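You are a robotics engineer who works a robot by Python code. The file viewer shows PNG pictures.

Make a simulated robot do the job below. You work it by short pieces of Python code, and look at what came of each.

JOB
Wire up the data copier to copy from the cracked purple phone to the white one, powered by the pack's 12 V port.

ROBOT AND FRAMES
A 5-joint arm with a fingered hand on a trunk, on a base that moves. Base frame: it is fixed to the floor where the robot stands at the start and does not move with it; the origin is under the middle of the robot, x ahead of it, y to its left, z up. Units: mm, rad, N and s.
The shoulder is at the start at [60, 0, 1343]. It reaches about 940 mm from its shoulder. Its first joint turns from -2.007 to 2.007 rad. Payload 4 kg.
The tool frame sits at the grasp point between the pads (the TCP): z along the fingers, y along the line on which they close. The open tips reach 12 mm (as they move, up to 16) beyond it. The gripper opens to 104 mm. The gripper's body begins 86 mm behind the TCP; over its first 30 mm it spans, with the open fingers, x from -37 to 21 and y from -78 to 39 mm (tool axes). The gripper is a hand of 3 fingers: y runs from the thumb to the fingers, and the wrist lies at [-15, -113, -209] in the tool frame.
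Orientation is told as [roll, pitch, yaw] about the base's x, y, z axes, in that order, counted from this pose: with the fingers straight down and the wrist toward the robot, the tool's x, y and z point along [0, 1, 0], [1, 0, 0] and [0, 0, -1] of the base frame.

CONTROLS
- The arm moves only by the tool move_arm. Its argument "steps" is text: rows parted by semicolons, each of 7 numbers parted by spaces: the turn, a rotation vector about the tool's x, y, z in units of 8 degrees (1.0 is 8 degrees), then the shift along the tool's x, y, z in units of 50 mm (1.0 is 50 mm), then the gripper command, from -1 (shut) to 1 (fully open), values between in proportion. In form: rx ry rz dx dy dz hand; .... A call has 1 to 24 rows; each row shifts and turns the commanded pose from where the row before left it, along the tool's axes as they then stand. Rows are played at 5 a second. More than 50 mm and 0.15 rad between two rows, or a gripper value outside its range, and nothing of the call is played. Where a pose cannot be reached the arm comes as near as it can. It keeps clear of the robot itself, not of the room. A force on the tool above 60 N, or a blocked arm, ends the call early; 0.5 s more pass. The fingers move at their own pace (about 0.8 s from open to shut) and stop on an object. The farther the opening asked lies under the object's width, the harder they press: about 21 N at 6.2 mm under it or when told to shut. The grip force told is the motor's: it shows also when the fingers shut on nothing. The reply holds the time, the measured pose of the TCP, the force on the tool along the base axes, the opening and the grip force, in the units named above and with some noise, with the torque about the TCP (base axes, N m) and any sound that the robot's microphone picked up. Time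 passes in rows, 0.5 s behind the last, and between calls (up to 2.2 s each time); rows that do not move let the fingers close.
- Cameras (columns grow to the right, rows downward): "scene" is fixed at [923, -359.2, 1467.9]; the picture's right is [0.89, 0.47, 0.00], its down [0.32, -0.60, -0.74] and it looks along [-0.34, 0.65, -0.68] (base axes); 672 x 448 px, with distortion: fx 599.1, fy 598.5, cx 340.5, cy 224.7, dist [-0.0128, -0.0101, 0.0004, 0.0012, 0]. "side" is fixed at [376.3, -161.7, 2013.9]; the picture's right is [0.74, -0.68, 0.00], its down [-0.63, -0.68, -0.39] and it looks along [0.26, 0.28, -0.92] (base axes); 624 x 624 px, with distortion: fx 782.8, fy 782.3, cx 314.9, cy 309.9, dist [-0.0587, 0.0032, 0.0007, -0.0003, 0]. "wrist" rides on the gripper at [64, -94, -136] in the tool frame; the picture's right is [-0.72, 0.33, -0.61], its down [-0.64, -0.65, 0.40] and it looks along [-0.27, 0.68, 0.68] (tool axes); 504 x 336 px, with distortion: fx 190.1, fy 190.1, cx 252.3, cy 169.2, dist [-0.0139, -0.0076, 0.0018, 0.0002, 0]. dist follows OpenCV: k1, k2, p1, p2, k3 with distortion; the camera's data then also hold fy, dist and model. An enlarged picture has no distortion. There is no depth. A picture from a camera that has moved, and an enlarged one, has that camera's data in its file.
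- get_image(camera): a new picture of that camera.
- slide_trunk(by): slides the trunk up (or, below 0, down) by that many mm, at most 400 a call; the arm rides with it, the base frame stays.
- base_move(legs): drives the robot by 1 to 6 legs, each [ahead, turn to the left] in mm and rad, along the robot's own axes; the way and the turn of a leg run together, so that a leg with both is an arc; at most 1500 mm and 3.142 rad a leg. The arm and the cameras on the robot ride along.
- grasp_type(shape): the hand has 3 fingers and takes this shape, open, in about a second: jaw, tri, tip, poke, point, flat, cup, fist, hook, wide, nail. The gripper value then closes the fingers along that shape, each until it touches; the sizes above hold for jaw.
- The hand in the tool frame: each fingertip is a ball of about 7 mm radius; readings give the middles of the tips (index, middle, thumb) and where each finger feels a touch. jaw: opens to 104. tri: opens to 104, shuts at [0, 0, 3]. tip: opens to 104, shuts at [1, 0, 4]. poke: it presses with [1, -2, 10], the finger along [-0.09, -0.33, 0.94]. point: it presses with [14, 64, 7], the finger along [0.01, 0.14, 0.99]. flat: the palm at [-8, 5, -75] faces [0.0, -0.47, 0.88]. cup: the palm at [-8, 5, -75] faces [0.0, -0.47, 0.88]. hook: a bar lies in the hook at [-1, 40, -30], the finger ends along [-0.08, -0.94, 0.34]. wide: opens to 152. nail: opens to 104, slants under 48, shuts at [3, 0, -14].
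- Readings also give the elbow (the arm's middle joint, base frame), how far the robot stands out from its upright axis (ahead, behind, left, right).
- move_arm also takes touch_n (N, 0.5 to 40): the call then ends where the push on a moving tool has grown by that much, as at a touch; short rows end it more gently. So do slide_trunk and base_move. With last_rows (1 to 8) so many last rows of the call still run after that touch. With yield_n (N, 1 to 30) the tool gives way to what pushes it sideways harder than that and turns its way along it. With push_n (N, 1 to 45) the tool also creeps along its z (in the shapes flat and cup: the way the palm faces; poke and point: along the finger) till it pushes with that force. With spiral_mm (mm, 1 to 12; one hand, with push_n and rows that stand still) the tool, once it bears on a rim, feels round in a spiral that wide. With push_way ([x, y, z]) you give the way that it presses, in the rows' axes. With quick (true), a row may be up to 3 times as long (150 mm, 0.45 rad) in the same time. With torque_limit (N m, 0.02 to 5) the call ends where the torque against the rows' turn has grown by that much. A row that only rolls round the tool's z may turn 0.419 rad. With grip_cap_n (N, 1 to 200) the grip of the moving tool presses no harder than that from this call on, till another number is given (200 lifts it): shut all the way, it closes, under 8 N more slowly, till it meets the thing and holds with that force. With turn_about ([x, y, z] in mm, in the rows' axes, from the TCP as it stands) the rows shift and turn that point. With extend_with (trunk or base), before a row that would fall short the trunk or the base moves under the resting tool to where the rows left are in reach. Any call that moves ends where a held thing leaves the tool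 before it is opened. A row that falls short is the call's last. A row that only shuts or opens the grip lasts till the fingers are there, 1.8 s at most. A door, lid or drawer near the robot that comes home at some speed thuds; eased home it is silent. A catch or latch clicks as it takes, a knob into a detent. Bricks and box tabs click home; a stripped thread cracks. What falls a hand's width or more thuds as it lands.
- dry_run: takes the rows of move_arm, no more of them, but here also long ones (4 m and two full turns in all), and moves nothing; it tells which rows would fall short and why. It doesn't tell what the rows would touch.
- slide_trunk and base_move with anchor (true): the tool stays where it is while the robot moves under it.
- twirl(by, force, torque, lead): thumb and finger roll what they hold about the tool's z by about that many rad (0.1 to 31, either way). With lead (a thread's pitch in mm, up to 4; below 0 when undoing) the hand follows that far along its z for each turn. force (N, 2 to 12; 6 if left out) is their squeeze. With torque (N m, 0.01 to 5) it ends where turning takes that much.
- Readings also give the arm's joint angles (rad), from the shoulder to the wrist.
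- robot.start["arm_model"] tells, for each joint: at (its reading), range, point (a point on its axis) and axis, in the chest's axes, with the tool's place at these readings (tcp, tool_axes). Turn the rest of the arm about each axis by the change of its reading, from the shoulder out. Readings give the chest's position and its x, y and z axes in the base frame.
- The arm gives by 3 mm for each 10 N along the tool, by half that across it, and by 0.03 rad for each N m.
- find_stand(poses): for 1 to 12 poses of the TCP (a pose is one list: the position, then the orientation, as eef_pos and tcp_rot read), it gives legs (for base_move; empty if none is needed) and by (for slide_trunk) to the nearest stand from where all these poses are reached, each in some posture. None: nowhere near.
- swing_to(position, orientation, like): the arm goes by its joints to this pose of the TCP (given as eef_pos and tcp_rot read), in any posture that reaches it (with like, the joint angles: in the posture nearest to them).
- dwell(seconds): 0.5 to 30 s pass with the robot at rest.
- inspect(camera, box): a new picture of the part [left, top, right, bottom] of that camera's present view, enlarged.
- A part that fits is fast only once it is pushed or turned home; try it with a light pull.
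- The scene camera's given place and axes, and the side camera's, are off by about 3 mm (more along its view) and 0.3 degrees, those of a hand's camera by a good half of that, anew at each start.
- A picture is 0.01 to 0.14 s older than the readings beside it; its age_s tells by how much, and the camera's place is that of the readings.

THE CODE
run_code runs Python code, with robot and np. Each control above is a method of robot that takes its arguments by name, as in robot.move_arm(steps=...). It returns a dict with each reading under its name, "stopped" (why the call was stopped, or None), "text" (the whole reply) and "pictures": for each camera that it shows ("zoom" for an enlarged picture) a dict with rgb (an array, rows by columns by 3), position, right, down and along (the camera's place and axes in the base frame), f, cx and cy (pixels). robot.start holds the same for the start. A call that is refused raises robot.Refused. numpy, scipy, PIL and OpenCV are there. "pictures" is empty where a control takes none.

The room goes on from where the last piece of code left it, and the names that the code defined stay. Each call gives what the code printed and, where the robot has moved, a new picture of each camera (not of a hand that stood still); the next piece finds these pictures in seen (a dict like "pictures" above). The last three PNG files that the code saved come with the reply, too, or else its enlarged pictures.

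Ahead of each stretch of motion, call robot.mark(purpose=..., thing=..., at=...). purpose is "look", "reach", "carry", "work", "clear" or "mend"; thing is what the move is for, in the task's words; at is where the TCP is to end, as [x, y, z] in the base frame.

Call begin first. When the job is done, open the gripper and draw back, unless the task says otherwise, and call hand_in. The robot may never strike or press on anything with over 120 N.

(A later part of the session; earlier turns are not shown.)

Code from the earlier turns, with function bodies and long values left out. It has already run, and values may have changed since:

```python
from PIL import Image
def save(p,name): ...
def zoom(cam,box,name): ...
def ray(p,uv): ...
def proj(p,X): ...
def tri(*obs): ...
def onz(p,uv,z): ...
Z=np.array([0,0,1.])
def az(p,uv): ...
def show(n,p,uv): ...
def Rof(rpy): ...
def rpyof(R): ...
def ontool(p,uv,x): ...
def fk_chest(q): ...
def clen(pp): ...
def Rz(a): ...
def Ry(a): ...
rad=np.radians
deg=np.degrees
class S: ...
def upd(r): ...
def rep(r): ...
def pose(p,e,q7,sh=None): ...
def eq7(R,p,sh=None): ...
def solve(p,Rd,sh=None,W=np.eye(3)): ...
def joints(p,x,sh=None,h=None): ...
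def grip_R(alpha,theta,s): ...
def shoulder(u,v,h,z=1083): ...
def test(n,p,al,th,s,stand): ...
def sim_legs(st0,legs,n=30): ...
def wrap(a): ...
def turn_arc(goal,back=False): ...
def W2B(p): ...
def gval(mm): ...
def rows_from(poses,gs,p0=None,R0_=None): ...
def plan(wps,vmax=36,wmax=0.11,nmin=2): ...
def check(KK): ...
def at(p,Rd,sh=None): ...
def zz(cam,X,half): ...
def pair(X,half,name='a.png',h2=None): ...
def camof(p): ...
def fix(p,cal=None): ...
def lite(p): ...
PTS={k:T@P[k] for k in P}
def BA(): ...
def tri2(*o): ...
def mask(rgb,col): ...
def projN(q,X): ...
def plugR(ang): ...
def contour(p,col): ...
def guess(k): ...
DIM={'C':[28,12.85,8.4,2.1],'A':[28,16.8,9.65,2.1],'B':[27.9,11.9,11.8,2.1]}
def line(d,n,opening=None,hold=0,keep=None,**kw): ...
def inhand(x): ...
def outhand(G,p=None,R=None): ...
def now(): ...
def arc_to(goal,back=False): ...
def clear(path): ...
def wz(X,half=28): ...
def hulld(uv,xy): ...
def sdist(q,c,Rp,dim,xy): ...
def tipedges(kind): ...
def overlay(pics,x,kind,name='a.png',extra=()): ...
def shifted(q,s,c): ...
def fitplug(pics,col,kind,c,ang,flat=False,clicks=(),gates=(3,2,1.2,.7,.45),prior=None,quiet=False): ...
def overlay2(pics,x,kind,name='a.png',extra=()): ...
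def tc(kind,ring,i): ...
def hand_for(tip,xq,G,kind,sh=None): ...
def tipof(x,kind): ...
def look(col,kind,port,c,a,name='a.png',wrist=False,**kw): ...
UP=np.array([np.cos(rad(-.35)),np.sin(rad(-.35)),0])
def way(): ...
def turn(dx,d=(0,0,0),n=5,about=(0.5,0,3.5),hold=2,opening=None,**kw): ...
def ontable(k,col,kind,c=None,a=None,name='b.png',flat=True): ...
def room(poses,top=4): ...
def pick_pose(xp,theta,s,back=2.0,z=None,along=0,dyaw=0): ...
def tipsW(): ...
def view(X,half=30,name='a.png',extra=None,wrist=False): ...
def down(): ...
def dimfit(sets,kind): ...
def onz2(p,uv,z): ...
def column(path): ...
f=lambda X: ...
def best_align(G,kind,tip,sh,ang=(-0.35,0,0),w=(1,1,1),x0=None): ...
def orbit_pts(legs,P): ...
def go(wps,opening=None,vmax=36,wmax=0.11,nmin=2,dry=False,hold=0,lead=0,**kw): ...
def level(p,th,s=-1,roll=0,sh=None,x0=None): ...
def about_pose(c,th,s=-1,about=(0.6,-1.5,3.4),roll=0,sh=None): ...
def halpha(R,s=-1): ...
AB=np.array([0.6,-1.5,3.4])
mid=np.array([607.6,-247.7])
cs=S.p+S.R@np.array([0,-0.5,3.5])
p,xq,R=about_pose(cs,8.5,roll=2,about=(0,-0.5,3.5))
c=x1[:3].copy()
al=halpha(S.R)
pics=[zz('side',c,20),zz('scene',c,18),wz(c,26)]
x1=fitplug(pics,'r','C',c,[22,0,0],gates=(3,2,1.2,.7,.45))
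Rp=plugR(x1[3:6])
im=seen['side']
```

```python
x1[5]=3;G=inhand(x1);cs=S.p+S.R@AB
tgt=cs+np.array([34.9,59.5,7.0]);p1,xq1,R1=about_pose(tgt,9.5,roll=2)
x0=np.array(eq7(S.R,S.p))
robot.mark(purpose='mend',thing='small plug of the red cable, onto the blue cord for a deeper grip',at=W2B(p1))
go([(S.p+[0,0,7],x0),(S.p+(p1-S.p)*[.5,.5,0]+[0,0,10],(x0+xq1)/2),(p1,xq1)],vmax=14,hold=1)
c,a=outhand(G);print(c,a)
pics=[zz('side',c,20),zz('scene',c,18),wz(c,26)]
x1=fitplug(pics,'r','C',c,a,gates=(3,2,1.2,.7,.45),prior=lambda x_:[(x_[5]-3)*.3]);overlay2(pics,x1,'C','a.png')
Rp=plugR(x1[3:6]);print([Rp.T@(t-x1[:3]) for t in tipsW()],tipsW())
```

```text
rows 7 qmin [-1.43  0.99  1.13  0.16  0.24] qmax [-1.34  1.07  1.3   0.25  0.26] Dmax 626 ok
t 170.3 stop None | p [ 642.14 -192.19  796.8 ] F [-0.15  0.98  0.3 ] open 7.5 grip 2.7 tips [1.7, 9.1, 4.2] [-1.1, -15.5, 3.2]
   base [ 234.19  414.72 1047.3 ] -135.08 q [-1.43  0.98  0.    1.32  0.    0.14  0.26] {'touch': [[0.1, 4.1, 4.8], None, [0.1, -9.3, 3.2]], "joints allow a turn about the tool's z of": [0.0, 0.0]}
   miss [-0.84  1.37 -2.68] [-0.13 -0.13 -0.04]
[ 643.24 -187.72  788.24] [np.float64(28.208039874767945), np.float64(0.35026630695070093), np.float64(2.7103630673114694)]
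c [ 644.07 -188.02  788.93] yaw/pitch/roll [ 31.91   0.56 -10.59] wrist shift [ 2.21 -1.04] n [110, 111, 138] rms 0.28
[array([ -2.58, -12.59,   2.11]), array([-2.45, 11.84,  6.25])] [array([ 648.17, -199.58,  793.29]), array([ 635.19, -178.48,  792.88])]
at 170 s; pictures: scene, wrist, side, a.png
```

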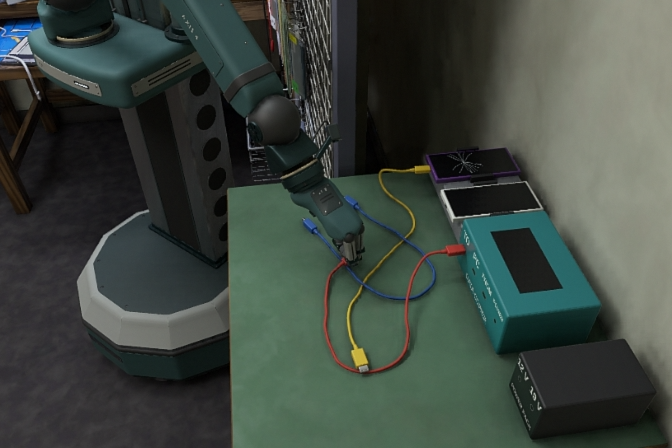

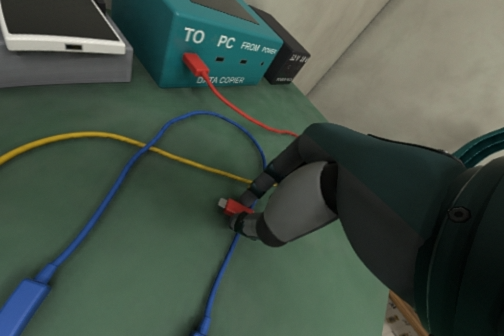

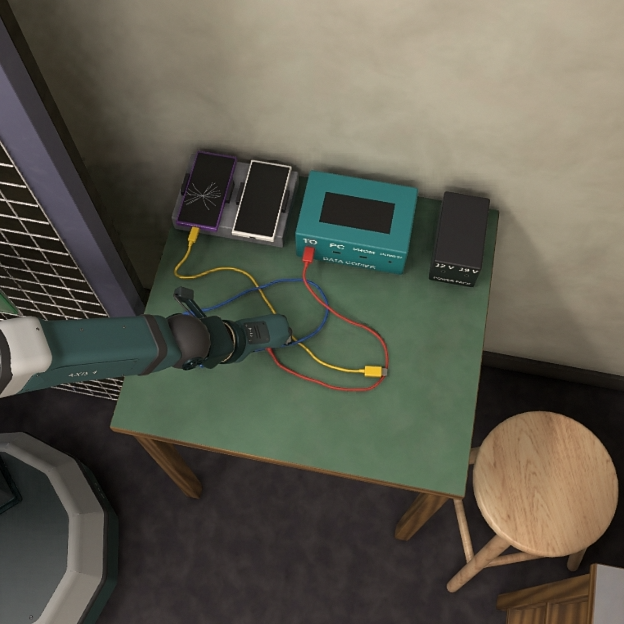

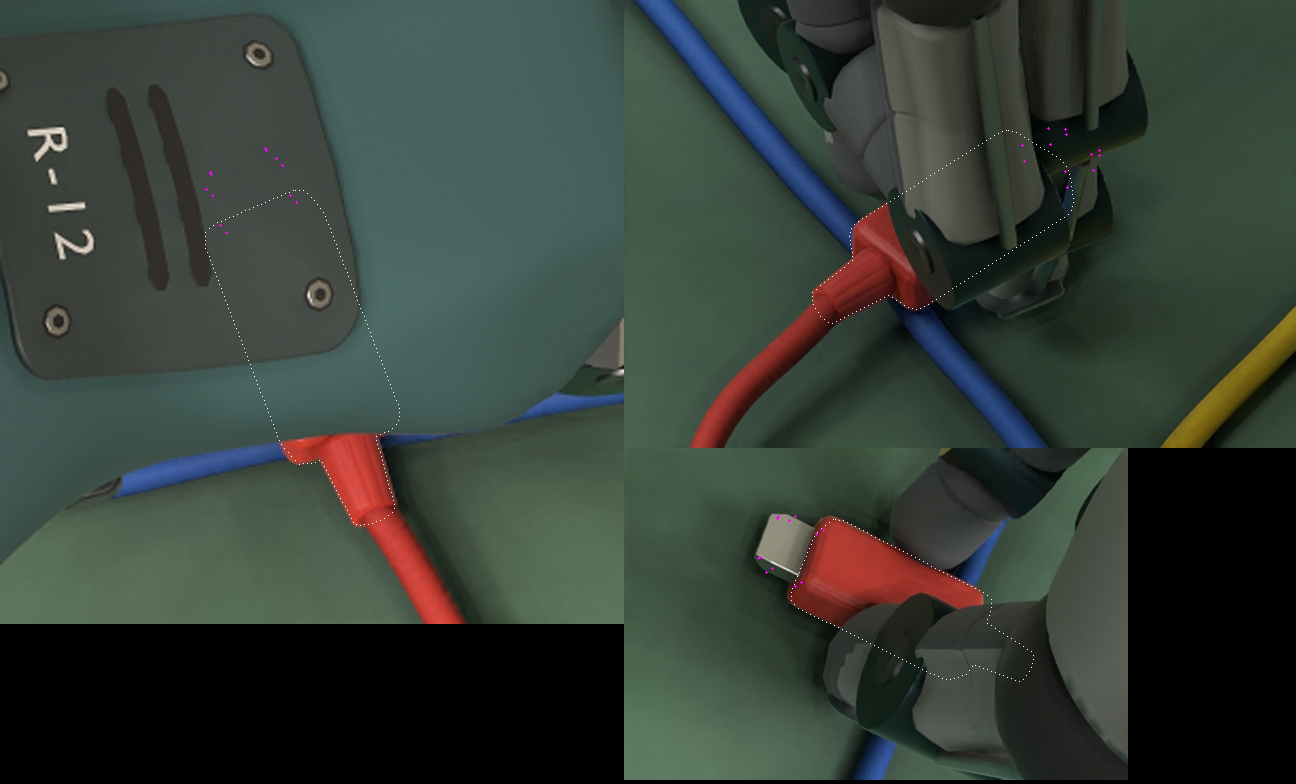

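```python
Rf=plugR([x1[3],0,0])
for k,uvs in ((1,[(719-624,96),(822-624,215),(935-624,335),(990-624,395)]),(0,[(150,479),(260,459),(560,411)])):
    for uv in uvs: P=onz2(pics[k],uv,781.5);print(k,P.round(1),(Rf.T@(P-x1[:3])).round(1))
```

```text
1 [ 617.8 -154.2  781.5] [-4.4 42.6 -7.4]
1 [ 627.8 -177.5  781.5] [-8.3 17.5 -7.4]
1 [ 638.6 -200.5  781.5] [-11.2  -7.7  -7.4]
1 [ 643.8 -211.7  781.5] [-12.8 -19.9  -7.4]
0 [ 626.4 -174.7  781.5] [-7.9 20.6 -7.4]
0 [ 630.9 -185.8  781.5] [-10.    8.8  -7.4]
0 [ 642.5 -216.6  781.5] [-16.4 -23.4  -7.4]
at 170 s; pictures: none, as the robot has not moved
```

```python
cs=S.p+S.R@AB;pv=Rf[:,0]
p,xq,R=about_pose(cs+pv*0.8+[0,0,-5.0],18,roll=2);print(halpha(R))
go([(p,xq)],wmax=0.07,hold=5,push_n=7,push_way=[float(t) for t in about_pose(cs,15)[2].T@(-Z)],grip_cap_n=1.8)
c=x1[:3]+pv*.8+[0,0,-3];al=halpha(S.R)
pics=[zz('side',c,20),zz('scene',c,18),wz(c,26)]
x1=fitplug(pics,'r','C',c,[al+4,-8,0],gates=(3,2,1.2,.7,.45),prior=lambda x_:[(x_[5])*1]);overlay2(pics,x1,'C','a.png')
Rp=plugR(x1[3:6]);print([Rp.T@(t-x1[:3]) for t in tipsW()],tipsW())
```

```text
14.786219122566292
rows 5 qmin [-1.43  0.98  1.32  0.05  0.29] qmax [-1.42  0.98  1.37  0.13  0.48] Dmax 594 ok
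t 172.7 stop None | p [ 641.04 -191.5   792.9 ] F [-3.12  0.31  7.5 ] open 7.4 grip 2.0 tips [0.7, 9.7, 4.5] [-1.1, -15.5, 3.2]
   base [ 234.91  414.68 1047.1 ] -135.08 q [-1.42  0.98  0.    1.37  0.    0.06  0.47] {'mean force': [-1.47, -1.4, 7.07], 'touch': [[0.1, 4.6, 4.3], None, [-5.2, -13.3, 9.3]], "joints allow a turn about the tool's z of": [0.0, 0.0]}
   miss [-1.05  0.29  1.31] [ 0.04  0.27 -0.07]
c [ 642.02 -197.62  795.19] yaw/pitch/roll [24.52 -7.57  0.01] wrist shift [-8.76  7.12] n [0, 51, 179] rms 0.21
[array([ 2.76, -4.06, -5.73]), array([ 4.97, 21.14, -5.58])] [array([ 645.51, -200.49,  789.15]), array([ 637.06, -176.64,  789.01])]
at 173 s; pictures: scene, wrist, side, a.png
```

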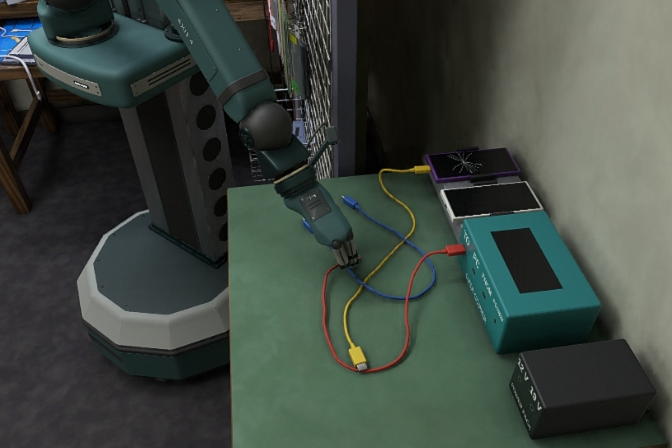

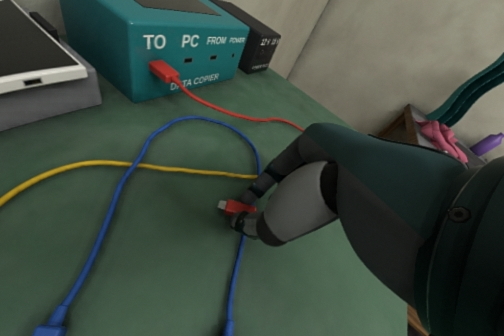

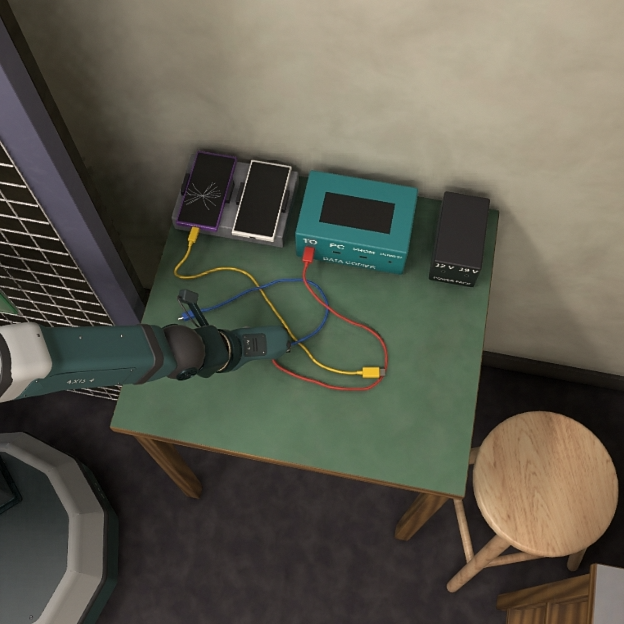

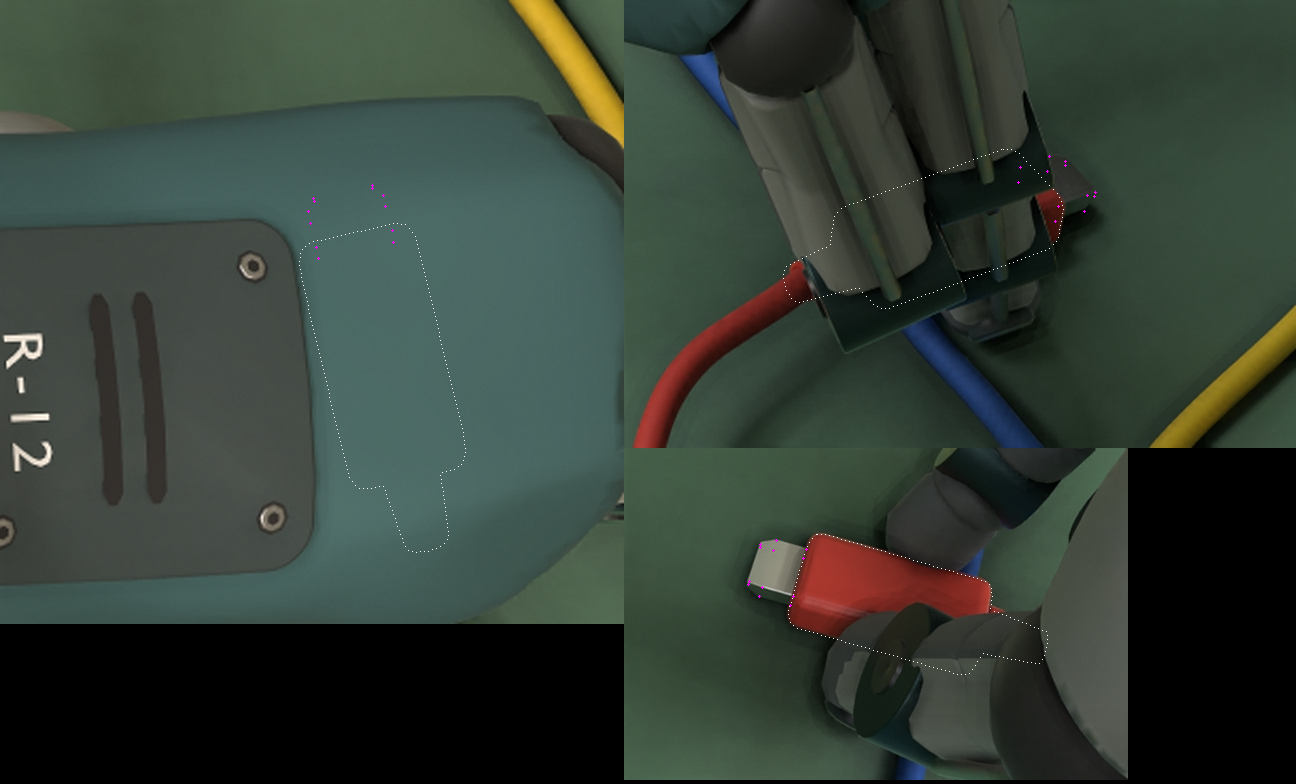

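```python
x1=fitplug(pics,'r','C',c,[24,-8,0],gates=(2,1.2,.7,.45),prior=lambda x_:np.r_[x_[5]*1,(x_[6:8]-np.array([1.7,-1.2]))*3])
Rp=plugR(x1[3:6]);print([Rp.T@(t-x1[:3]) for t in tipsW()])
line((0.8,0,3.0),2,hold=2,grip_cap_n=12)
c=x1[:3].copy();al=halpha(S.R)
pics=[zz('scene',c,18),wz(c,26)]
x1=fitplug(pics,'r','C',c,[al+6,-8,0],gates=(2,1.2,.7,.45),prior=lambda x_:np.r_[x_[5]*1,(x_[6:8]-np.array([1.7,-1.2]))*3]);overlay2(pics,x1,'C','a.png')
Rp=plugR(x1[3:6]);print(al,[Rp.T@(t-x1[:3]) for t in tipsW()],tipsW())
```

```text
c [ 643.74 -188.98  786.3 ] yaw/pitch/roll [24.62 -7.25  0.01] wrist shift [ 0.33 -1.2 ] n [0, 51, 174] rms 0.33
[array([ -3.52, -11.2 ,   2.43]), array([-1.26, 14.  ,  2.56])]
t 174.7 stop None | p [ 642.33 -191.09  792.5 ] F [-1.16  0.11  2.6 ] open 7.6 grip 11.9 tips [0.5, 9.0, 4.4] [-1.7, -13.7, 3.0]
   base [ 234.88  413.96 1047.7 ] -135.08 q [-1.42  0.98  0.    1.38  0.    0.06  0.47] {'mean force': [-1.3, -1.38, 3.16], 'touch': [[0.0, 3.8, 4.0], None, [-1.0, -9.6, 5.4]], "joints allow a turn about the tool's z of": [0.0, 0.0]}
   went [ 1.3   0.41 -0.4 ]
c [ 644.6  -188.86  788.02] yaw/pitch/roll [24.11 -7.84  0.01] wrist shift [-1.  -1.2] n [53, 140] rms 0.6
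14.77769844920614 [array([ -2.73, -10.4 ,   0.37]), array([-1.54, 12.42,  0.46])] [array([ 646.43, -199.44,  788.76]), array([ 638.2 , -178.13,  788.69])]
at 175 s; pictures: scene, wrist, side, a.png
```

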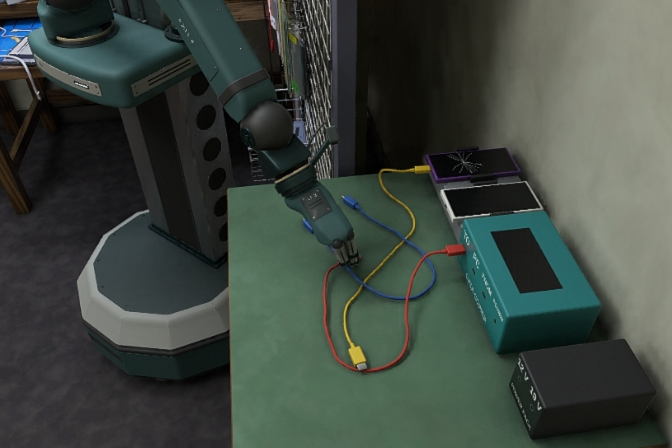

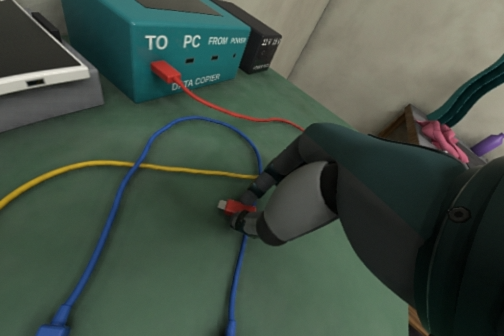

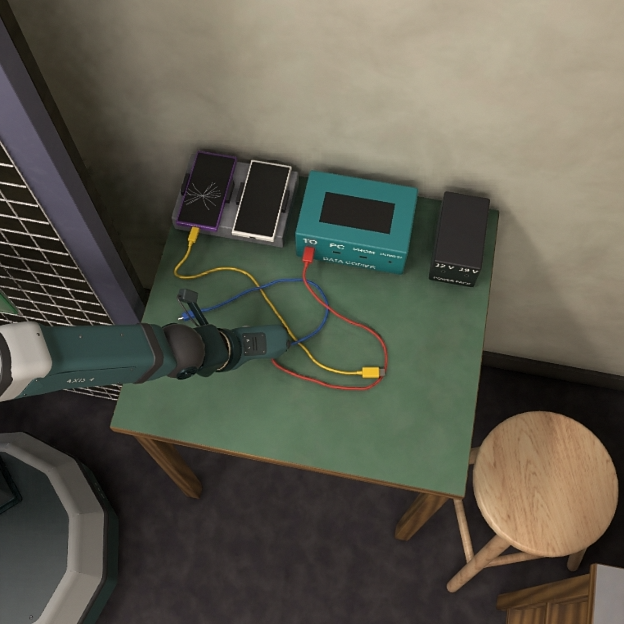

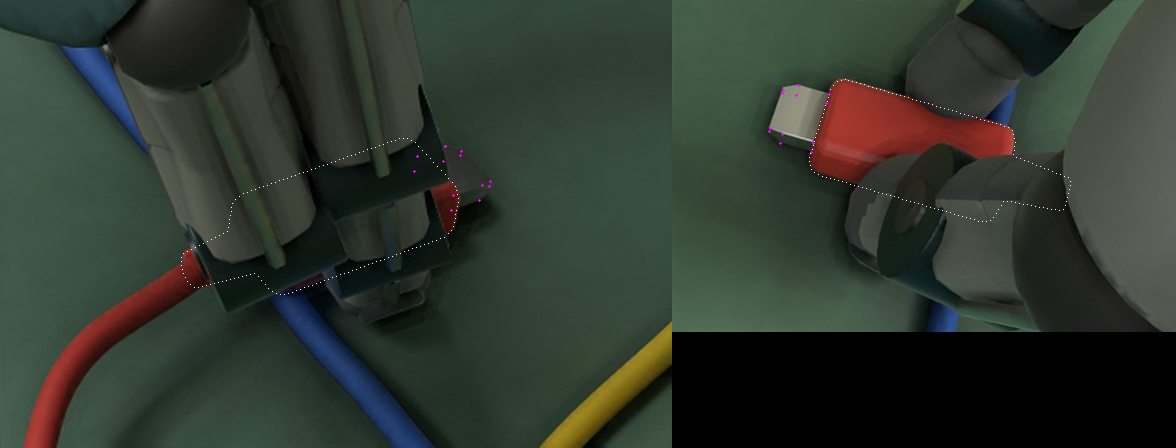

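```python
cs=S.p+S.R@AB;arc=[]
for th,f_,dz in ((30,3.5,2.0),(45,6.5,2.3),(59,8.5,2.2)):
    p,xq,R=about_pose(cs+np.array([f_*np.cos(rad(10)),f_*np.sin(rad(10)),dz]),th,roll=1.5);arc.append((p,xq));print(th,p,halpha(R).round(1))
robot.mark(purpose='carry',thing='small plug of the red cable, turning it toward the white phone',at=W2B(arc[-1][0]))
go(arc,wmax=0.09,hold=1,grip_cap_n=8)
al=halpha(S.R);c=np.mean(tipsW(),0)+2.5*np.array([np.cos(rad(al)),np.sin(rad(al)),0]);c[2]=787
pics=[zz('side',c,20),zz('scene',c,18),wz(c,26)]
x1=fitplug(pics,'r','C',c,[al+5,0,0],gates=(3,2,1.2,.7,.45));overlay2(pics,x1,'C','a.png')
Rp=plugR(x1[3:6]);print(al,[Rp.T@(t-x1[:3]) for t in tipsW()],tipsW())
```

```text
30 [ 644.85 -190.27  794.09] 3.3
45 [ 646.97 -189.31  793.72] -6.5
59 [ 648.45 -188.6   792.88] -12.1
rows 12 qmin [-1.42  0.96  1.39 -0.7   0.51] qmax [-1.42  1.05  1.63  0.03  1.2 ] Dmax 581 ok
t 177.8 stop None | p [ 647.93 -188.38  791.9 ] F [ 0.33 -0.74  0.1 ] open 8.2 grip 3.1 tips [0.5, 9.0, 4.4] [0.6, -14.4, 3.8]
   base [ 235.12  413.78 1047.7 ] -135.08 q [-1.42  1.04  0.    1.63  0.   -0.7   1.2 ] {'touch': [[-0.5, 4.7, 4.2], None, [1.3, -9.0, 3.1]], "joints allow a turn about the tool's z of": [0.0, 0.0]}
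   miss [-0.52  0.22 -0.98] [-0.17 -0.   -0.  ]
c [ 655.03 -187.12  789.6 ] yaw/pitch/roll [ -4.11   8.36 -11.2 ] wrist shift [ 0.93 -0.12] n [290, 192, 157] rms 0.16
-12.094022142429461 [array([ -4.1 , -11.33,  -0.88]), array([-1.38, 11.6 ,  2.96])] [array([ 649.97, -198.07,  790.33]), array([ 654.42, -175.09,  790.04])]
at 178 s; pictures: scene, wrist, side, a.png
```

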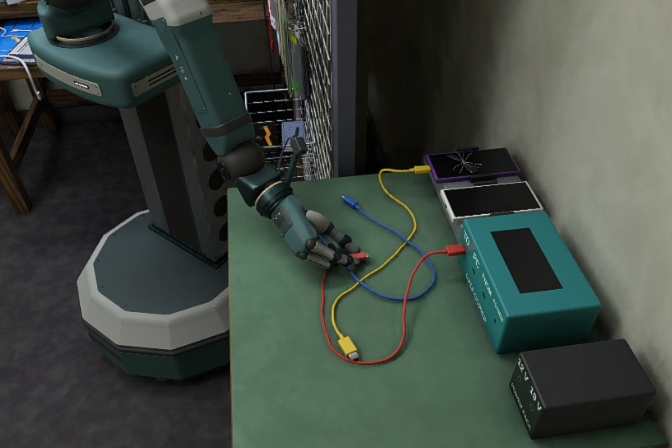

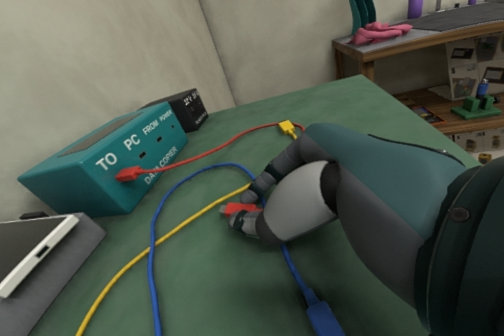

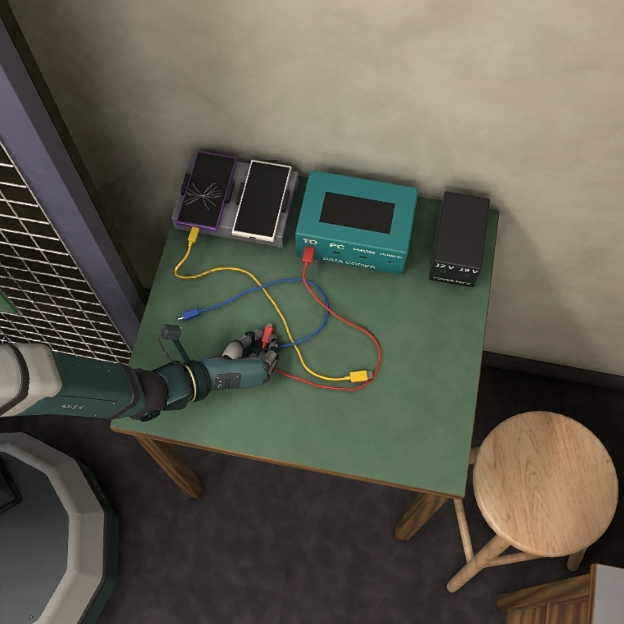

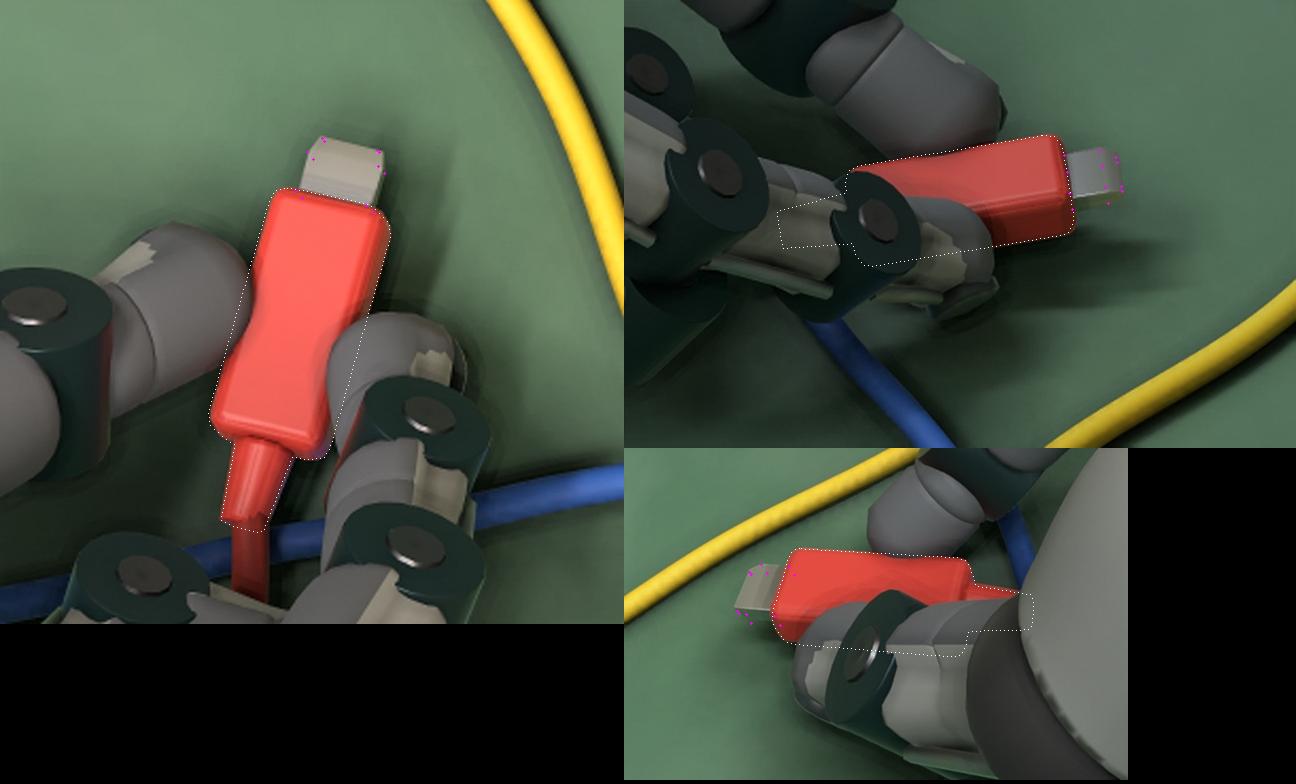

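```python
_contour0=contour
MASK=[]
def contour(p,col):
    xy=_contour0(p,col)
    if len(xy)==0 or not MASK: return xy
    q=fix(p);keep=np.ones(len(xy),bool)
    for X,rr in MASK:
        uv=proj(q,X);keep&=np.linalg.norm(xy-uv,axis=1)>rr*q['f']/((X-q['position'])@q['along'])
    return xy[keep]
def heldfit(col,kind,c,a,port=None,name='a.png',rr=7.5,gates=(2.5,1.6,1.1,.7,.4),half=20,**kw):
    global MASK
    c=np.array(c,float);pics=[zz('side',c+[5,0,0],half),zz('scene',c+[5,0,0],half*.9),wz(c+[4,0,0],half*1.3)]
    Rp=plugR(a);al=Rp[:,0]@(np.mean(tipsW(),0)-c);MASK=[(c+Rp@[al,sg*(DIM[kind][1]/2-1),2],rr) for sg in (1,-1)]
    x=fitplug(pics,col,kind,c,a,gates=gates,**kw);MASK=[];overlay2(pics,x,kind,name,extra=[PTS[port]] if port else []);S.pics=pics
    Rp=plugR(x[3:6]);print('balls in plug',[Rp.T@(t-x[:3]) for t in tipsW()],'hand alpha',halpha(S.R).round(1))
    if port: print('tip - port',tipof(x,kind)-PTS[port])
    return x
G=inhand(x1)
p,xq,R,err=best_align(G,'C',PTS['white']-UP*30,S.sh,w=(1,1,1));print(p,deg(xq),err,joints(p,xq))
pw,xw,Rw,err=best_align(G,'C',PTS['white']+UP*6.5,S.sh,w=(1,1,1));print(pw,deg(xw),err,joints(pw,xw));room([(pw,Rw)])
x0=np.array(eq7(S.R,S.p))
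robot.mark(purpose='carry',thing='small plug of the red cable',at=W2B(p))
go([(S.p+[6,2,16],x0),(p,xq)],vmax=22,hold=2,grip_cap_n=24)
c,a=outhand(G);print(c,a)
x1=heldfit('r','C',c,a,'white')
```

```text
[ 755.11 -132.59  827.99] [127.11  72.36] [ 1.35 -1.34  2.57] {'q': array([-1.58,  0.97,  1.45, -0.2 ,  1.26]), 'D': 570, 'rho': np.float64(-44.8), 'W': array([593., -26., 967.])}
[ 791.67 -133.4   827.69] [127.18  73.46] [ 2.03 -1.89  3.76] {'q': array([-1.61,  1.04,  1.3 , -0.12,  1.28]), 'D': 598, 'rho': np.float64(-42.9), 'W': array([626., -32., 966.])}
   room [(7.7, ('thumb', 'phones')), (10.3, ('idx', 'phones')), (21.7, ('thIP', 'phones')), (30.7, ('wrist', 'post'))]
rows 8 qmin [-1.58  0.96  1.45 -0.7   1.2 ] qmax [-1.42  1.03  1.64 -0.2   1.26] Dmax 570 ok
t 179.9 stop None | p [ 756.44 -133.3   828.6 ] F [-0.5  0.5 -0.6] open 5.8 grip 9.0 tips [0.5, 9.0, 4.4] [-0.2, -12.6, 3.1]
   base [ 235.12  413.78 1047.7 ] -135.08 q [-1.58  0.97  0.    1.44  0.   -0.2   1.26] {'mean force': [0.27, 0.08, 0.03], 'touch': [[-0.5, 5.2, 3.4], None, [0.3, -8.0, 3.6]], "joints allow a turn about the tool's z of": [0.0, 0.0]}
   miss [ 1.33 -0.71  0.61] [-0.15  0.17  0.07]
[ 762.97 -130.61  825.9 ] [np.float64(2.2856417618388445), np.float64(1.1803608701750303), np.float64(1.1796790385985862)]
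c [ 761.92 -130.4   824.09] yaw/pitch/roll [1.88 4.49 9.14] wrist shift [ 1.   -0.66] n [258, 87, 109] rms 0.15
balls in plug [array([ -2.89, -11.31,   2.68]), array([-1.38, 10.29,  3.04])] hand alpha -5.3
tip - port [-29.79  -0.43  -0.11]
at 180 s; pictures: scene, wrist, side, a.png
```

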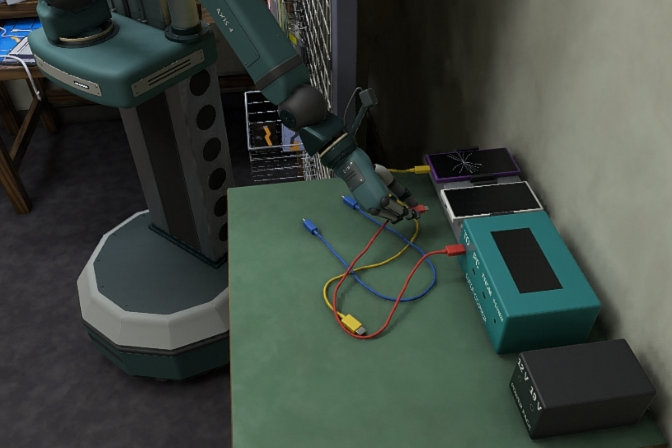

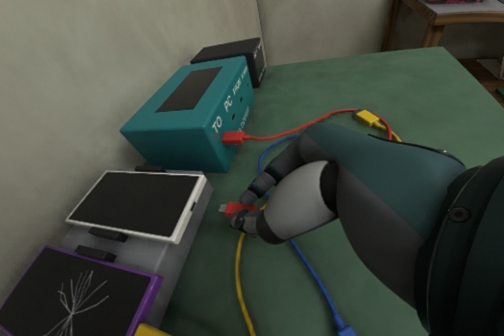

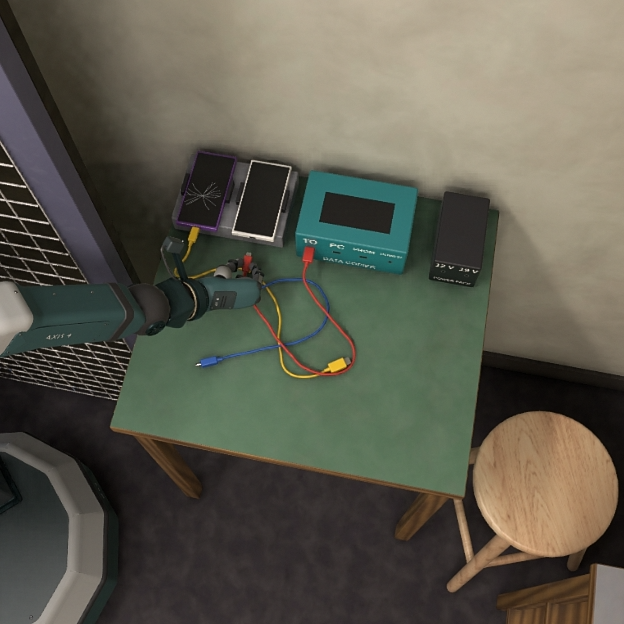

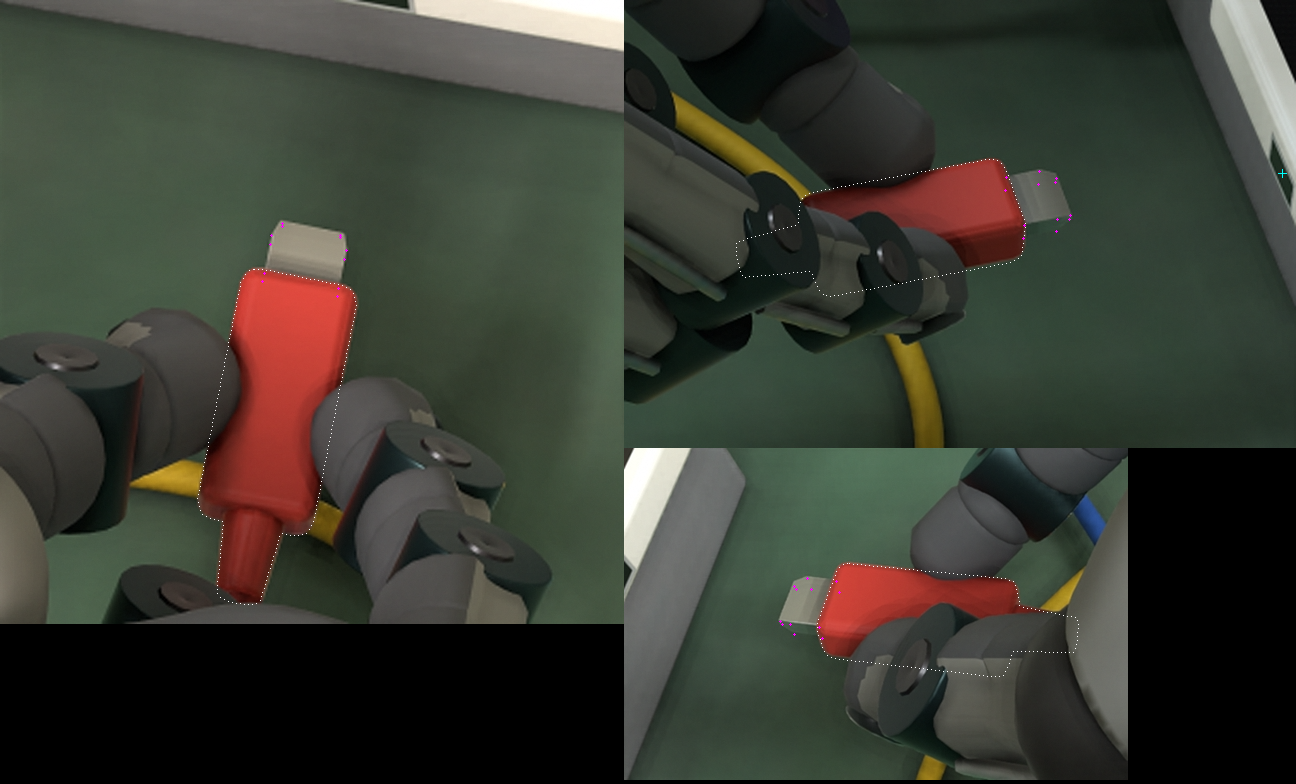

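```python
G=inhand(x1)
for stand in [(236,414,-135),(236,414,-95),(225,500,-85),(228,530,-88),(228,560,-88),(215,540,-80),(245,540,-95)]:
    sh=shoulder(*stand,S.sh[2]);p,xq,R,err=best_align(G,'C',PTS['white']+UP*6.5,sh);j=joints(p,xq,sh,rad(stand[2]))
    Wp=j['W'];d=(sh-Wp)[:2];d/=np.linalg.norm(d);nn=np.array([d[1],-d[0]])
    print(stand,'err',err.round(1),j['D'],j['rho'],Wp,'post',(np.array([650,47])-Wp[:2])@nn,'cases',(np.array([570,140])-Wp[:2])@nn)
s0=robot.start['pictures']['scene'];Image.fromarray(s0['rgb'][:260,:400]).resize((1400,910),Image.LANCZOS).save('a.png')
Image.fromarray(seen['scene']['rgb'][:260,:400]).resize((1400,910),Image.LANCZOS).save('b.png')
for uv in [(28,212),(250,92),(300,88),(200,100),(100,110)]: print(uv,onz2(s0,uv,0).round())
for uv in [(100,60),(185,52)]: print(uv,[onz2(s0,uv,z).round() for z in (600,750)])
```

```text
(236, 414, -135) err [ 3.7 -3.4  7.7] 594 -43.0 [623. -29. 959.] post 73.99176178311825 cases 87.42850301594832
(236, 414, -95) err [ 3.3 -3.2  7. ] 555 -43.9 [625. -26. 959.] post 69.89864729349618 cases 81.30070469196102
(225, 500, -85) err [ 1.7 -1.9  4. ] 613 -48.3 [634. -12. 960.] post 51.22974302077499 cases 53.493498116805455
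(228, 530, -88) err [ 1.3 -1.5  3.1] 634 -49.6 [637.  -8. 961.] post 45.54923217410703 cases 44.910996659747994
(228, 560, -88) err [ 0.9 -1.1  2.2] 655 -50.9 [640.  -4. 961.] post 39.936319869633536 cases 36.54744398985867
(215, 540, -80) err [ 1.2 -1.4  2.9] 645 -49.8 [637.  -7. 961.] post 44.75510834855016 cases 43.57094418006063
(245, 540, -95) err [ 1.  -1.2  2.4] 634 -50.6 [639.  -5. 961.] post 41.5329202572349 cases 38.843461027476636
(28, 212) [-371.  991.    0.]
(250, 92) [ 486. 1733.    0.]
(300, 88) [ 726. 1733.    0.]
(200, 100) [ 251. 1698.    0.]
(100, 110) [-204. 1683.    0.]
(100, 60) [array([ 56., 951., 600.]), array([138., 641., 750.])]
(185, 52) [array([313., 961., 600.]), array([351., 650., 750.])]
at 180 s; pictures: a.png, b.png
```

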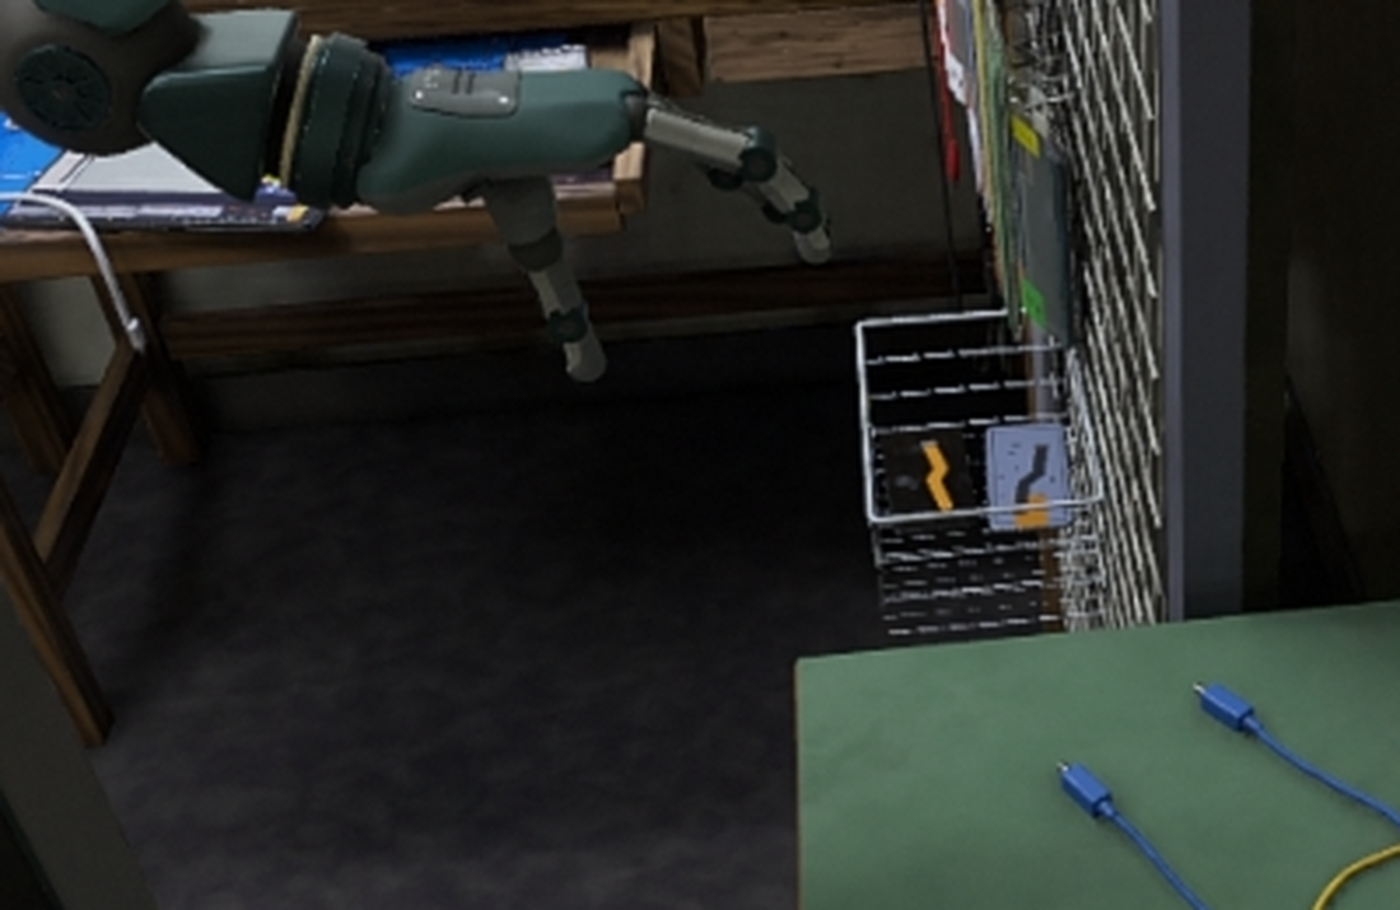

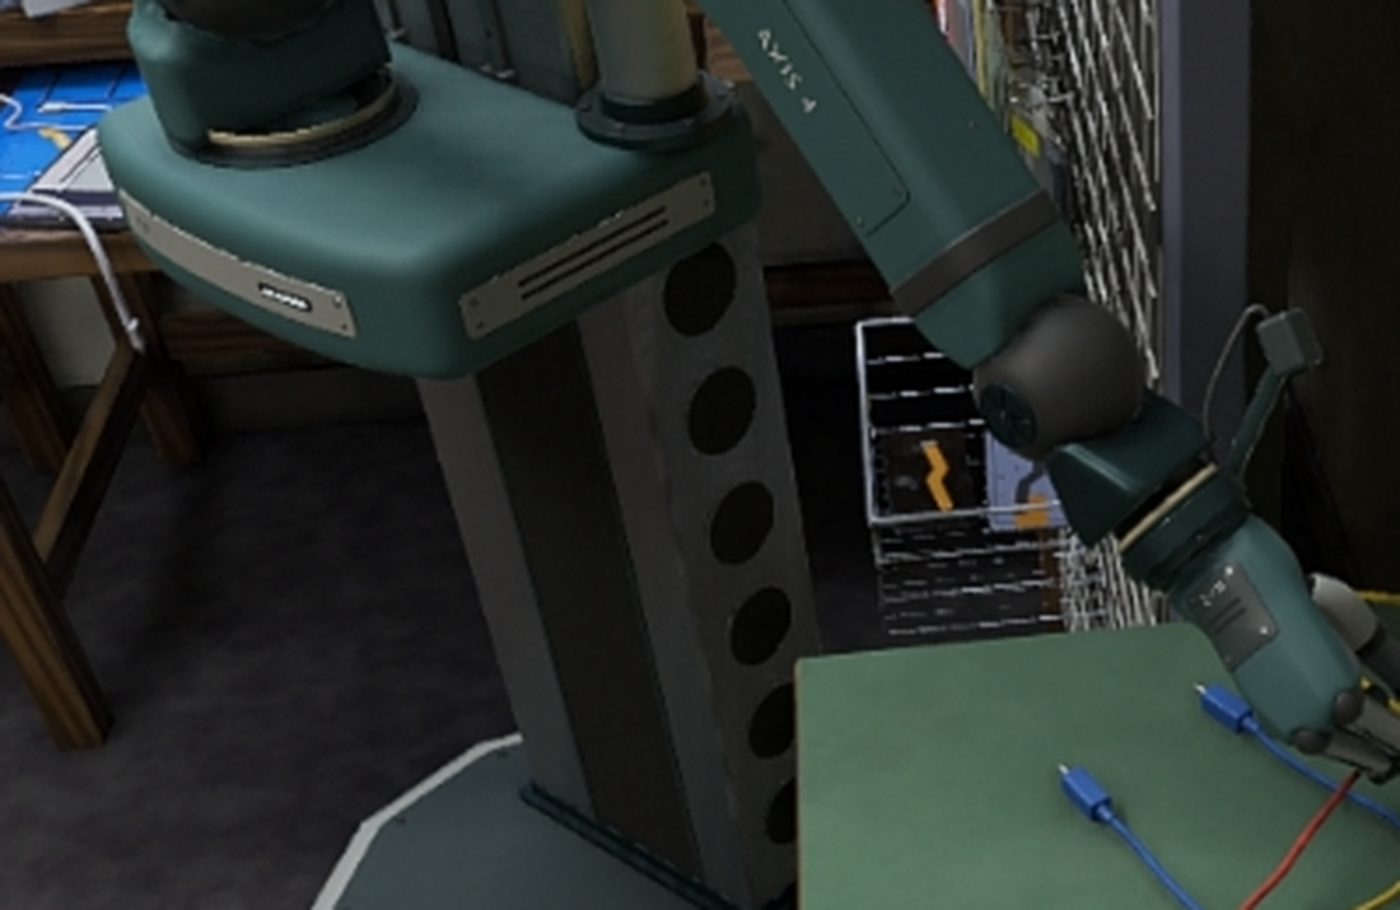

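```python
p,xq,R,err=best_align(G,'C',PTS['white']-UP*5.5,S.sh,w=(1.1,.8,.9));print(p,deg(xq),err);room([(p,R)])
robot.mark(purpose='carry',thing='small plug of the red cable',at=W2B(p))
go([(p,xq)],vmax=10,wmax=0.05,hold=2,grip_cap_n=200)
c,a=outhand(G);print(c,a)
x1=heldfit('r','C',c,a,'white')
```

```text
[ 781.07 -134.54  829.1 ] [121.95  66.22] [ 2.3  -4.16  7.5 ]
   room [(19.4, ('thumb', 'phones')), (19.8, ('idx', 'phones')), (30.7, ('wrist', 'post')), (33.1, ('thIP', 'phones'))]
rows 5 qmin [-1.6   0.98  1.38 -0.28  1.16] qmax [-1.58  1.03  1.43 -0.2   1.25] Dmax 583 ok
t 181.4 stop None | p [ 782.5 -133.5  829.1] F [-0.39 -0.7   0.1 ] open 5.8 grip 9.1 tips [0.5, 9.0, 4.4] [-0.2, -12.6, 3.1]
   base [ 235.18  413.86 1047.7 ] -135.08 q [-1.6   1.03  0.    1.37  0.   -0.27  1.16] {'mean force': [0.07, -0.06, -0.26], 'touch': [[-0.3, 4.3, 4.2], None, [0.2, -8.8, 3.2]], "joints allow a turn about the tool's z of": [0.0, 0.0]}
   miss [ 1.43  1.05 -0.  ] [ 0.33  0.01 -0.15]
[ 787.78 -130.72  824.28] [np.float64(6.906319646116988), np.float64(4.310965399818316), np.float64(2.382547426475603)]
c [ 788.25 -132.02  823.69] yaw/pitch/roll [6.03 5.52 4.38] wrist shift [ 1.41 -0.15] n [214, 77, 110] rms 0.14
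balls in plug [array([-2.94, -9.86,  3.64]), array([-1.73, 11.76,  3.25])] hand alpha -0.7
tip - port [-3.59 -0.59 -0.14]
at 182 s; pictures: scene, wrist, side, a.png
```

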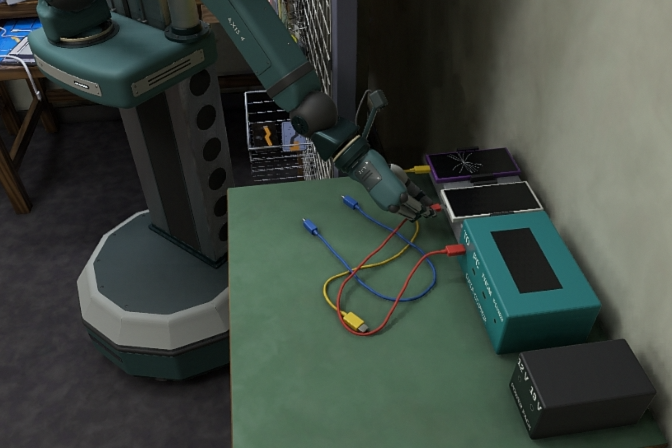

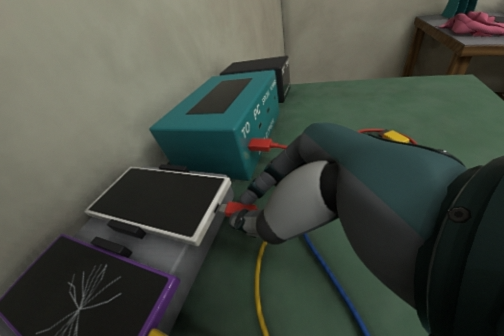

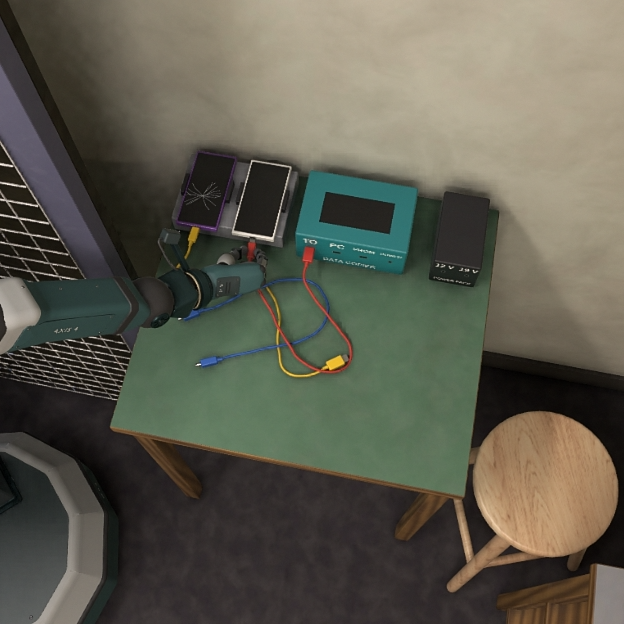

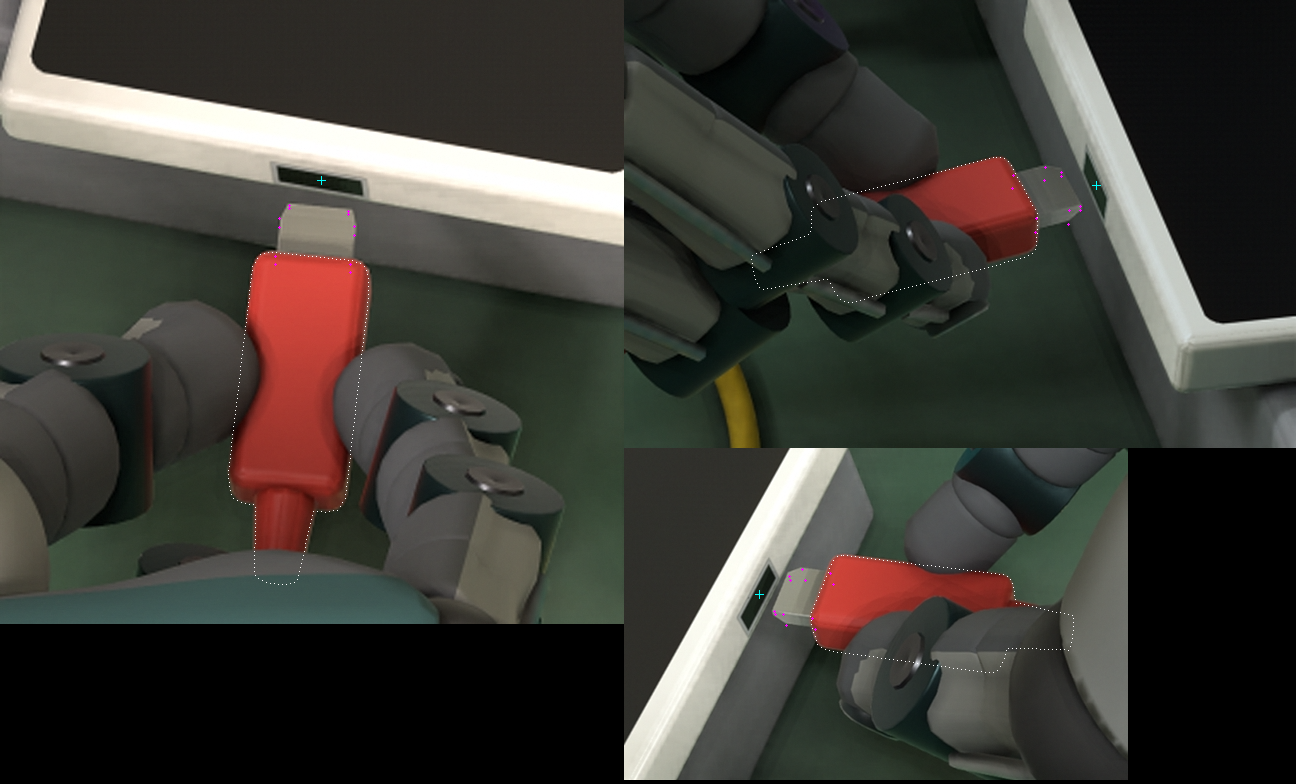

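```python
G=inhand(x1)
robot.mark(purpose='work',thing='small plug of the red cable into the white phone',at=W2B(S.p+UP*10))
line((7.5,0.8,0.4),4,hold=0,touch_n=3)
c,a=outhand(G)
x1=heldfit('r','C',c,a,'white')
```

```text
t 183.3 stop stopped in row 4: the force on the tool changed by as much as was asked; the commanded pose now lies on the row's line, as far along as the tool got | p [ 787.44 -133.53  828.9 ] F [-2.52  0.12 -0.8 ] open 5.7 grip 16.7 tips [0.5, 9.0, 4.4] [-1.4, -13.0, 2.5]
   base [ 235.04  413.84 1047.7 ] -135.08 q [-1.6   1.03  0.    1.36  0.   -0.26  1.16] {'touch': [[-0.8, 5.8, 4.4], None, [0.2, -7.7, 2.8]], "joints allow a turn about the tool's z of": [0.0, 0.0], 'stopped in row 4': "the force on the tool changed by as much as was asked; the commanded pose now lies on the row's line, as far along as the tool got"}
   went [ 4.94 -0.04 -0.2 ]
c [ 792.68 -131.16  824.79] yaw/pitch/roll [7.6  0.43 2.52] wrist shift [ 0.98 -1.93] n [206, 77, 118] rms 0.14
balls in plug [array([ -3.04, -10.9 ,   1.78]), array([-2.6 , 11.26,  1.64])] hand alpha -0.5
tip - port [ 0.87  0.85 -0.86]
at 183 s; pictures: scene, wrist, side, a.png
```

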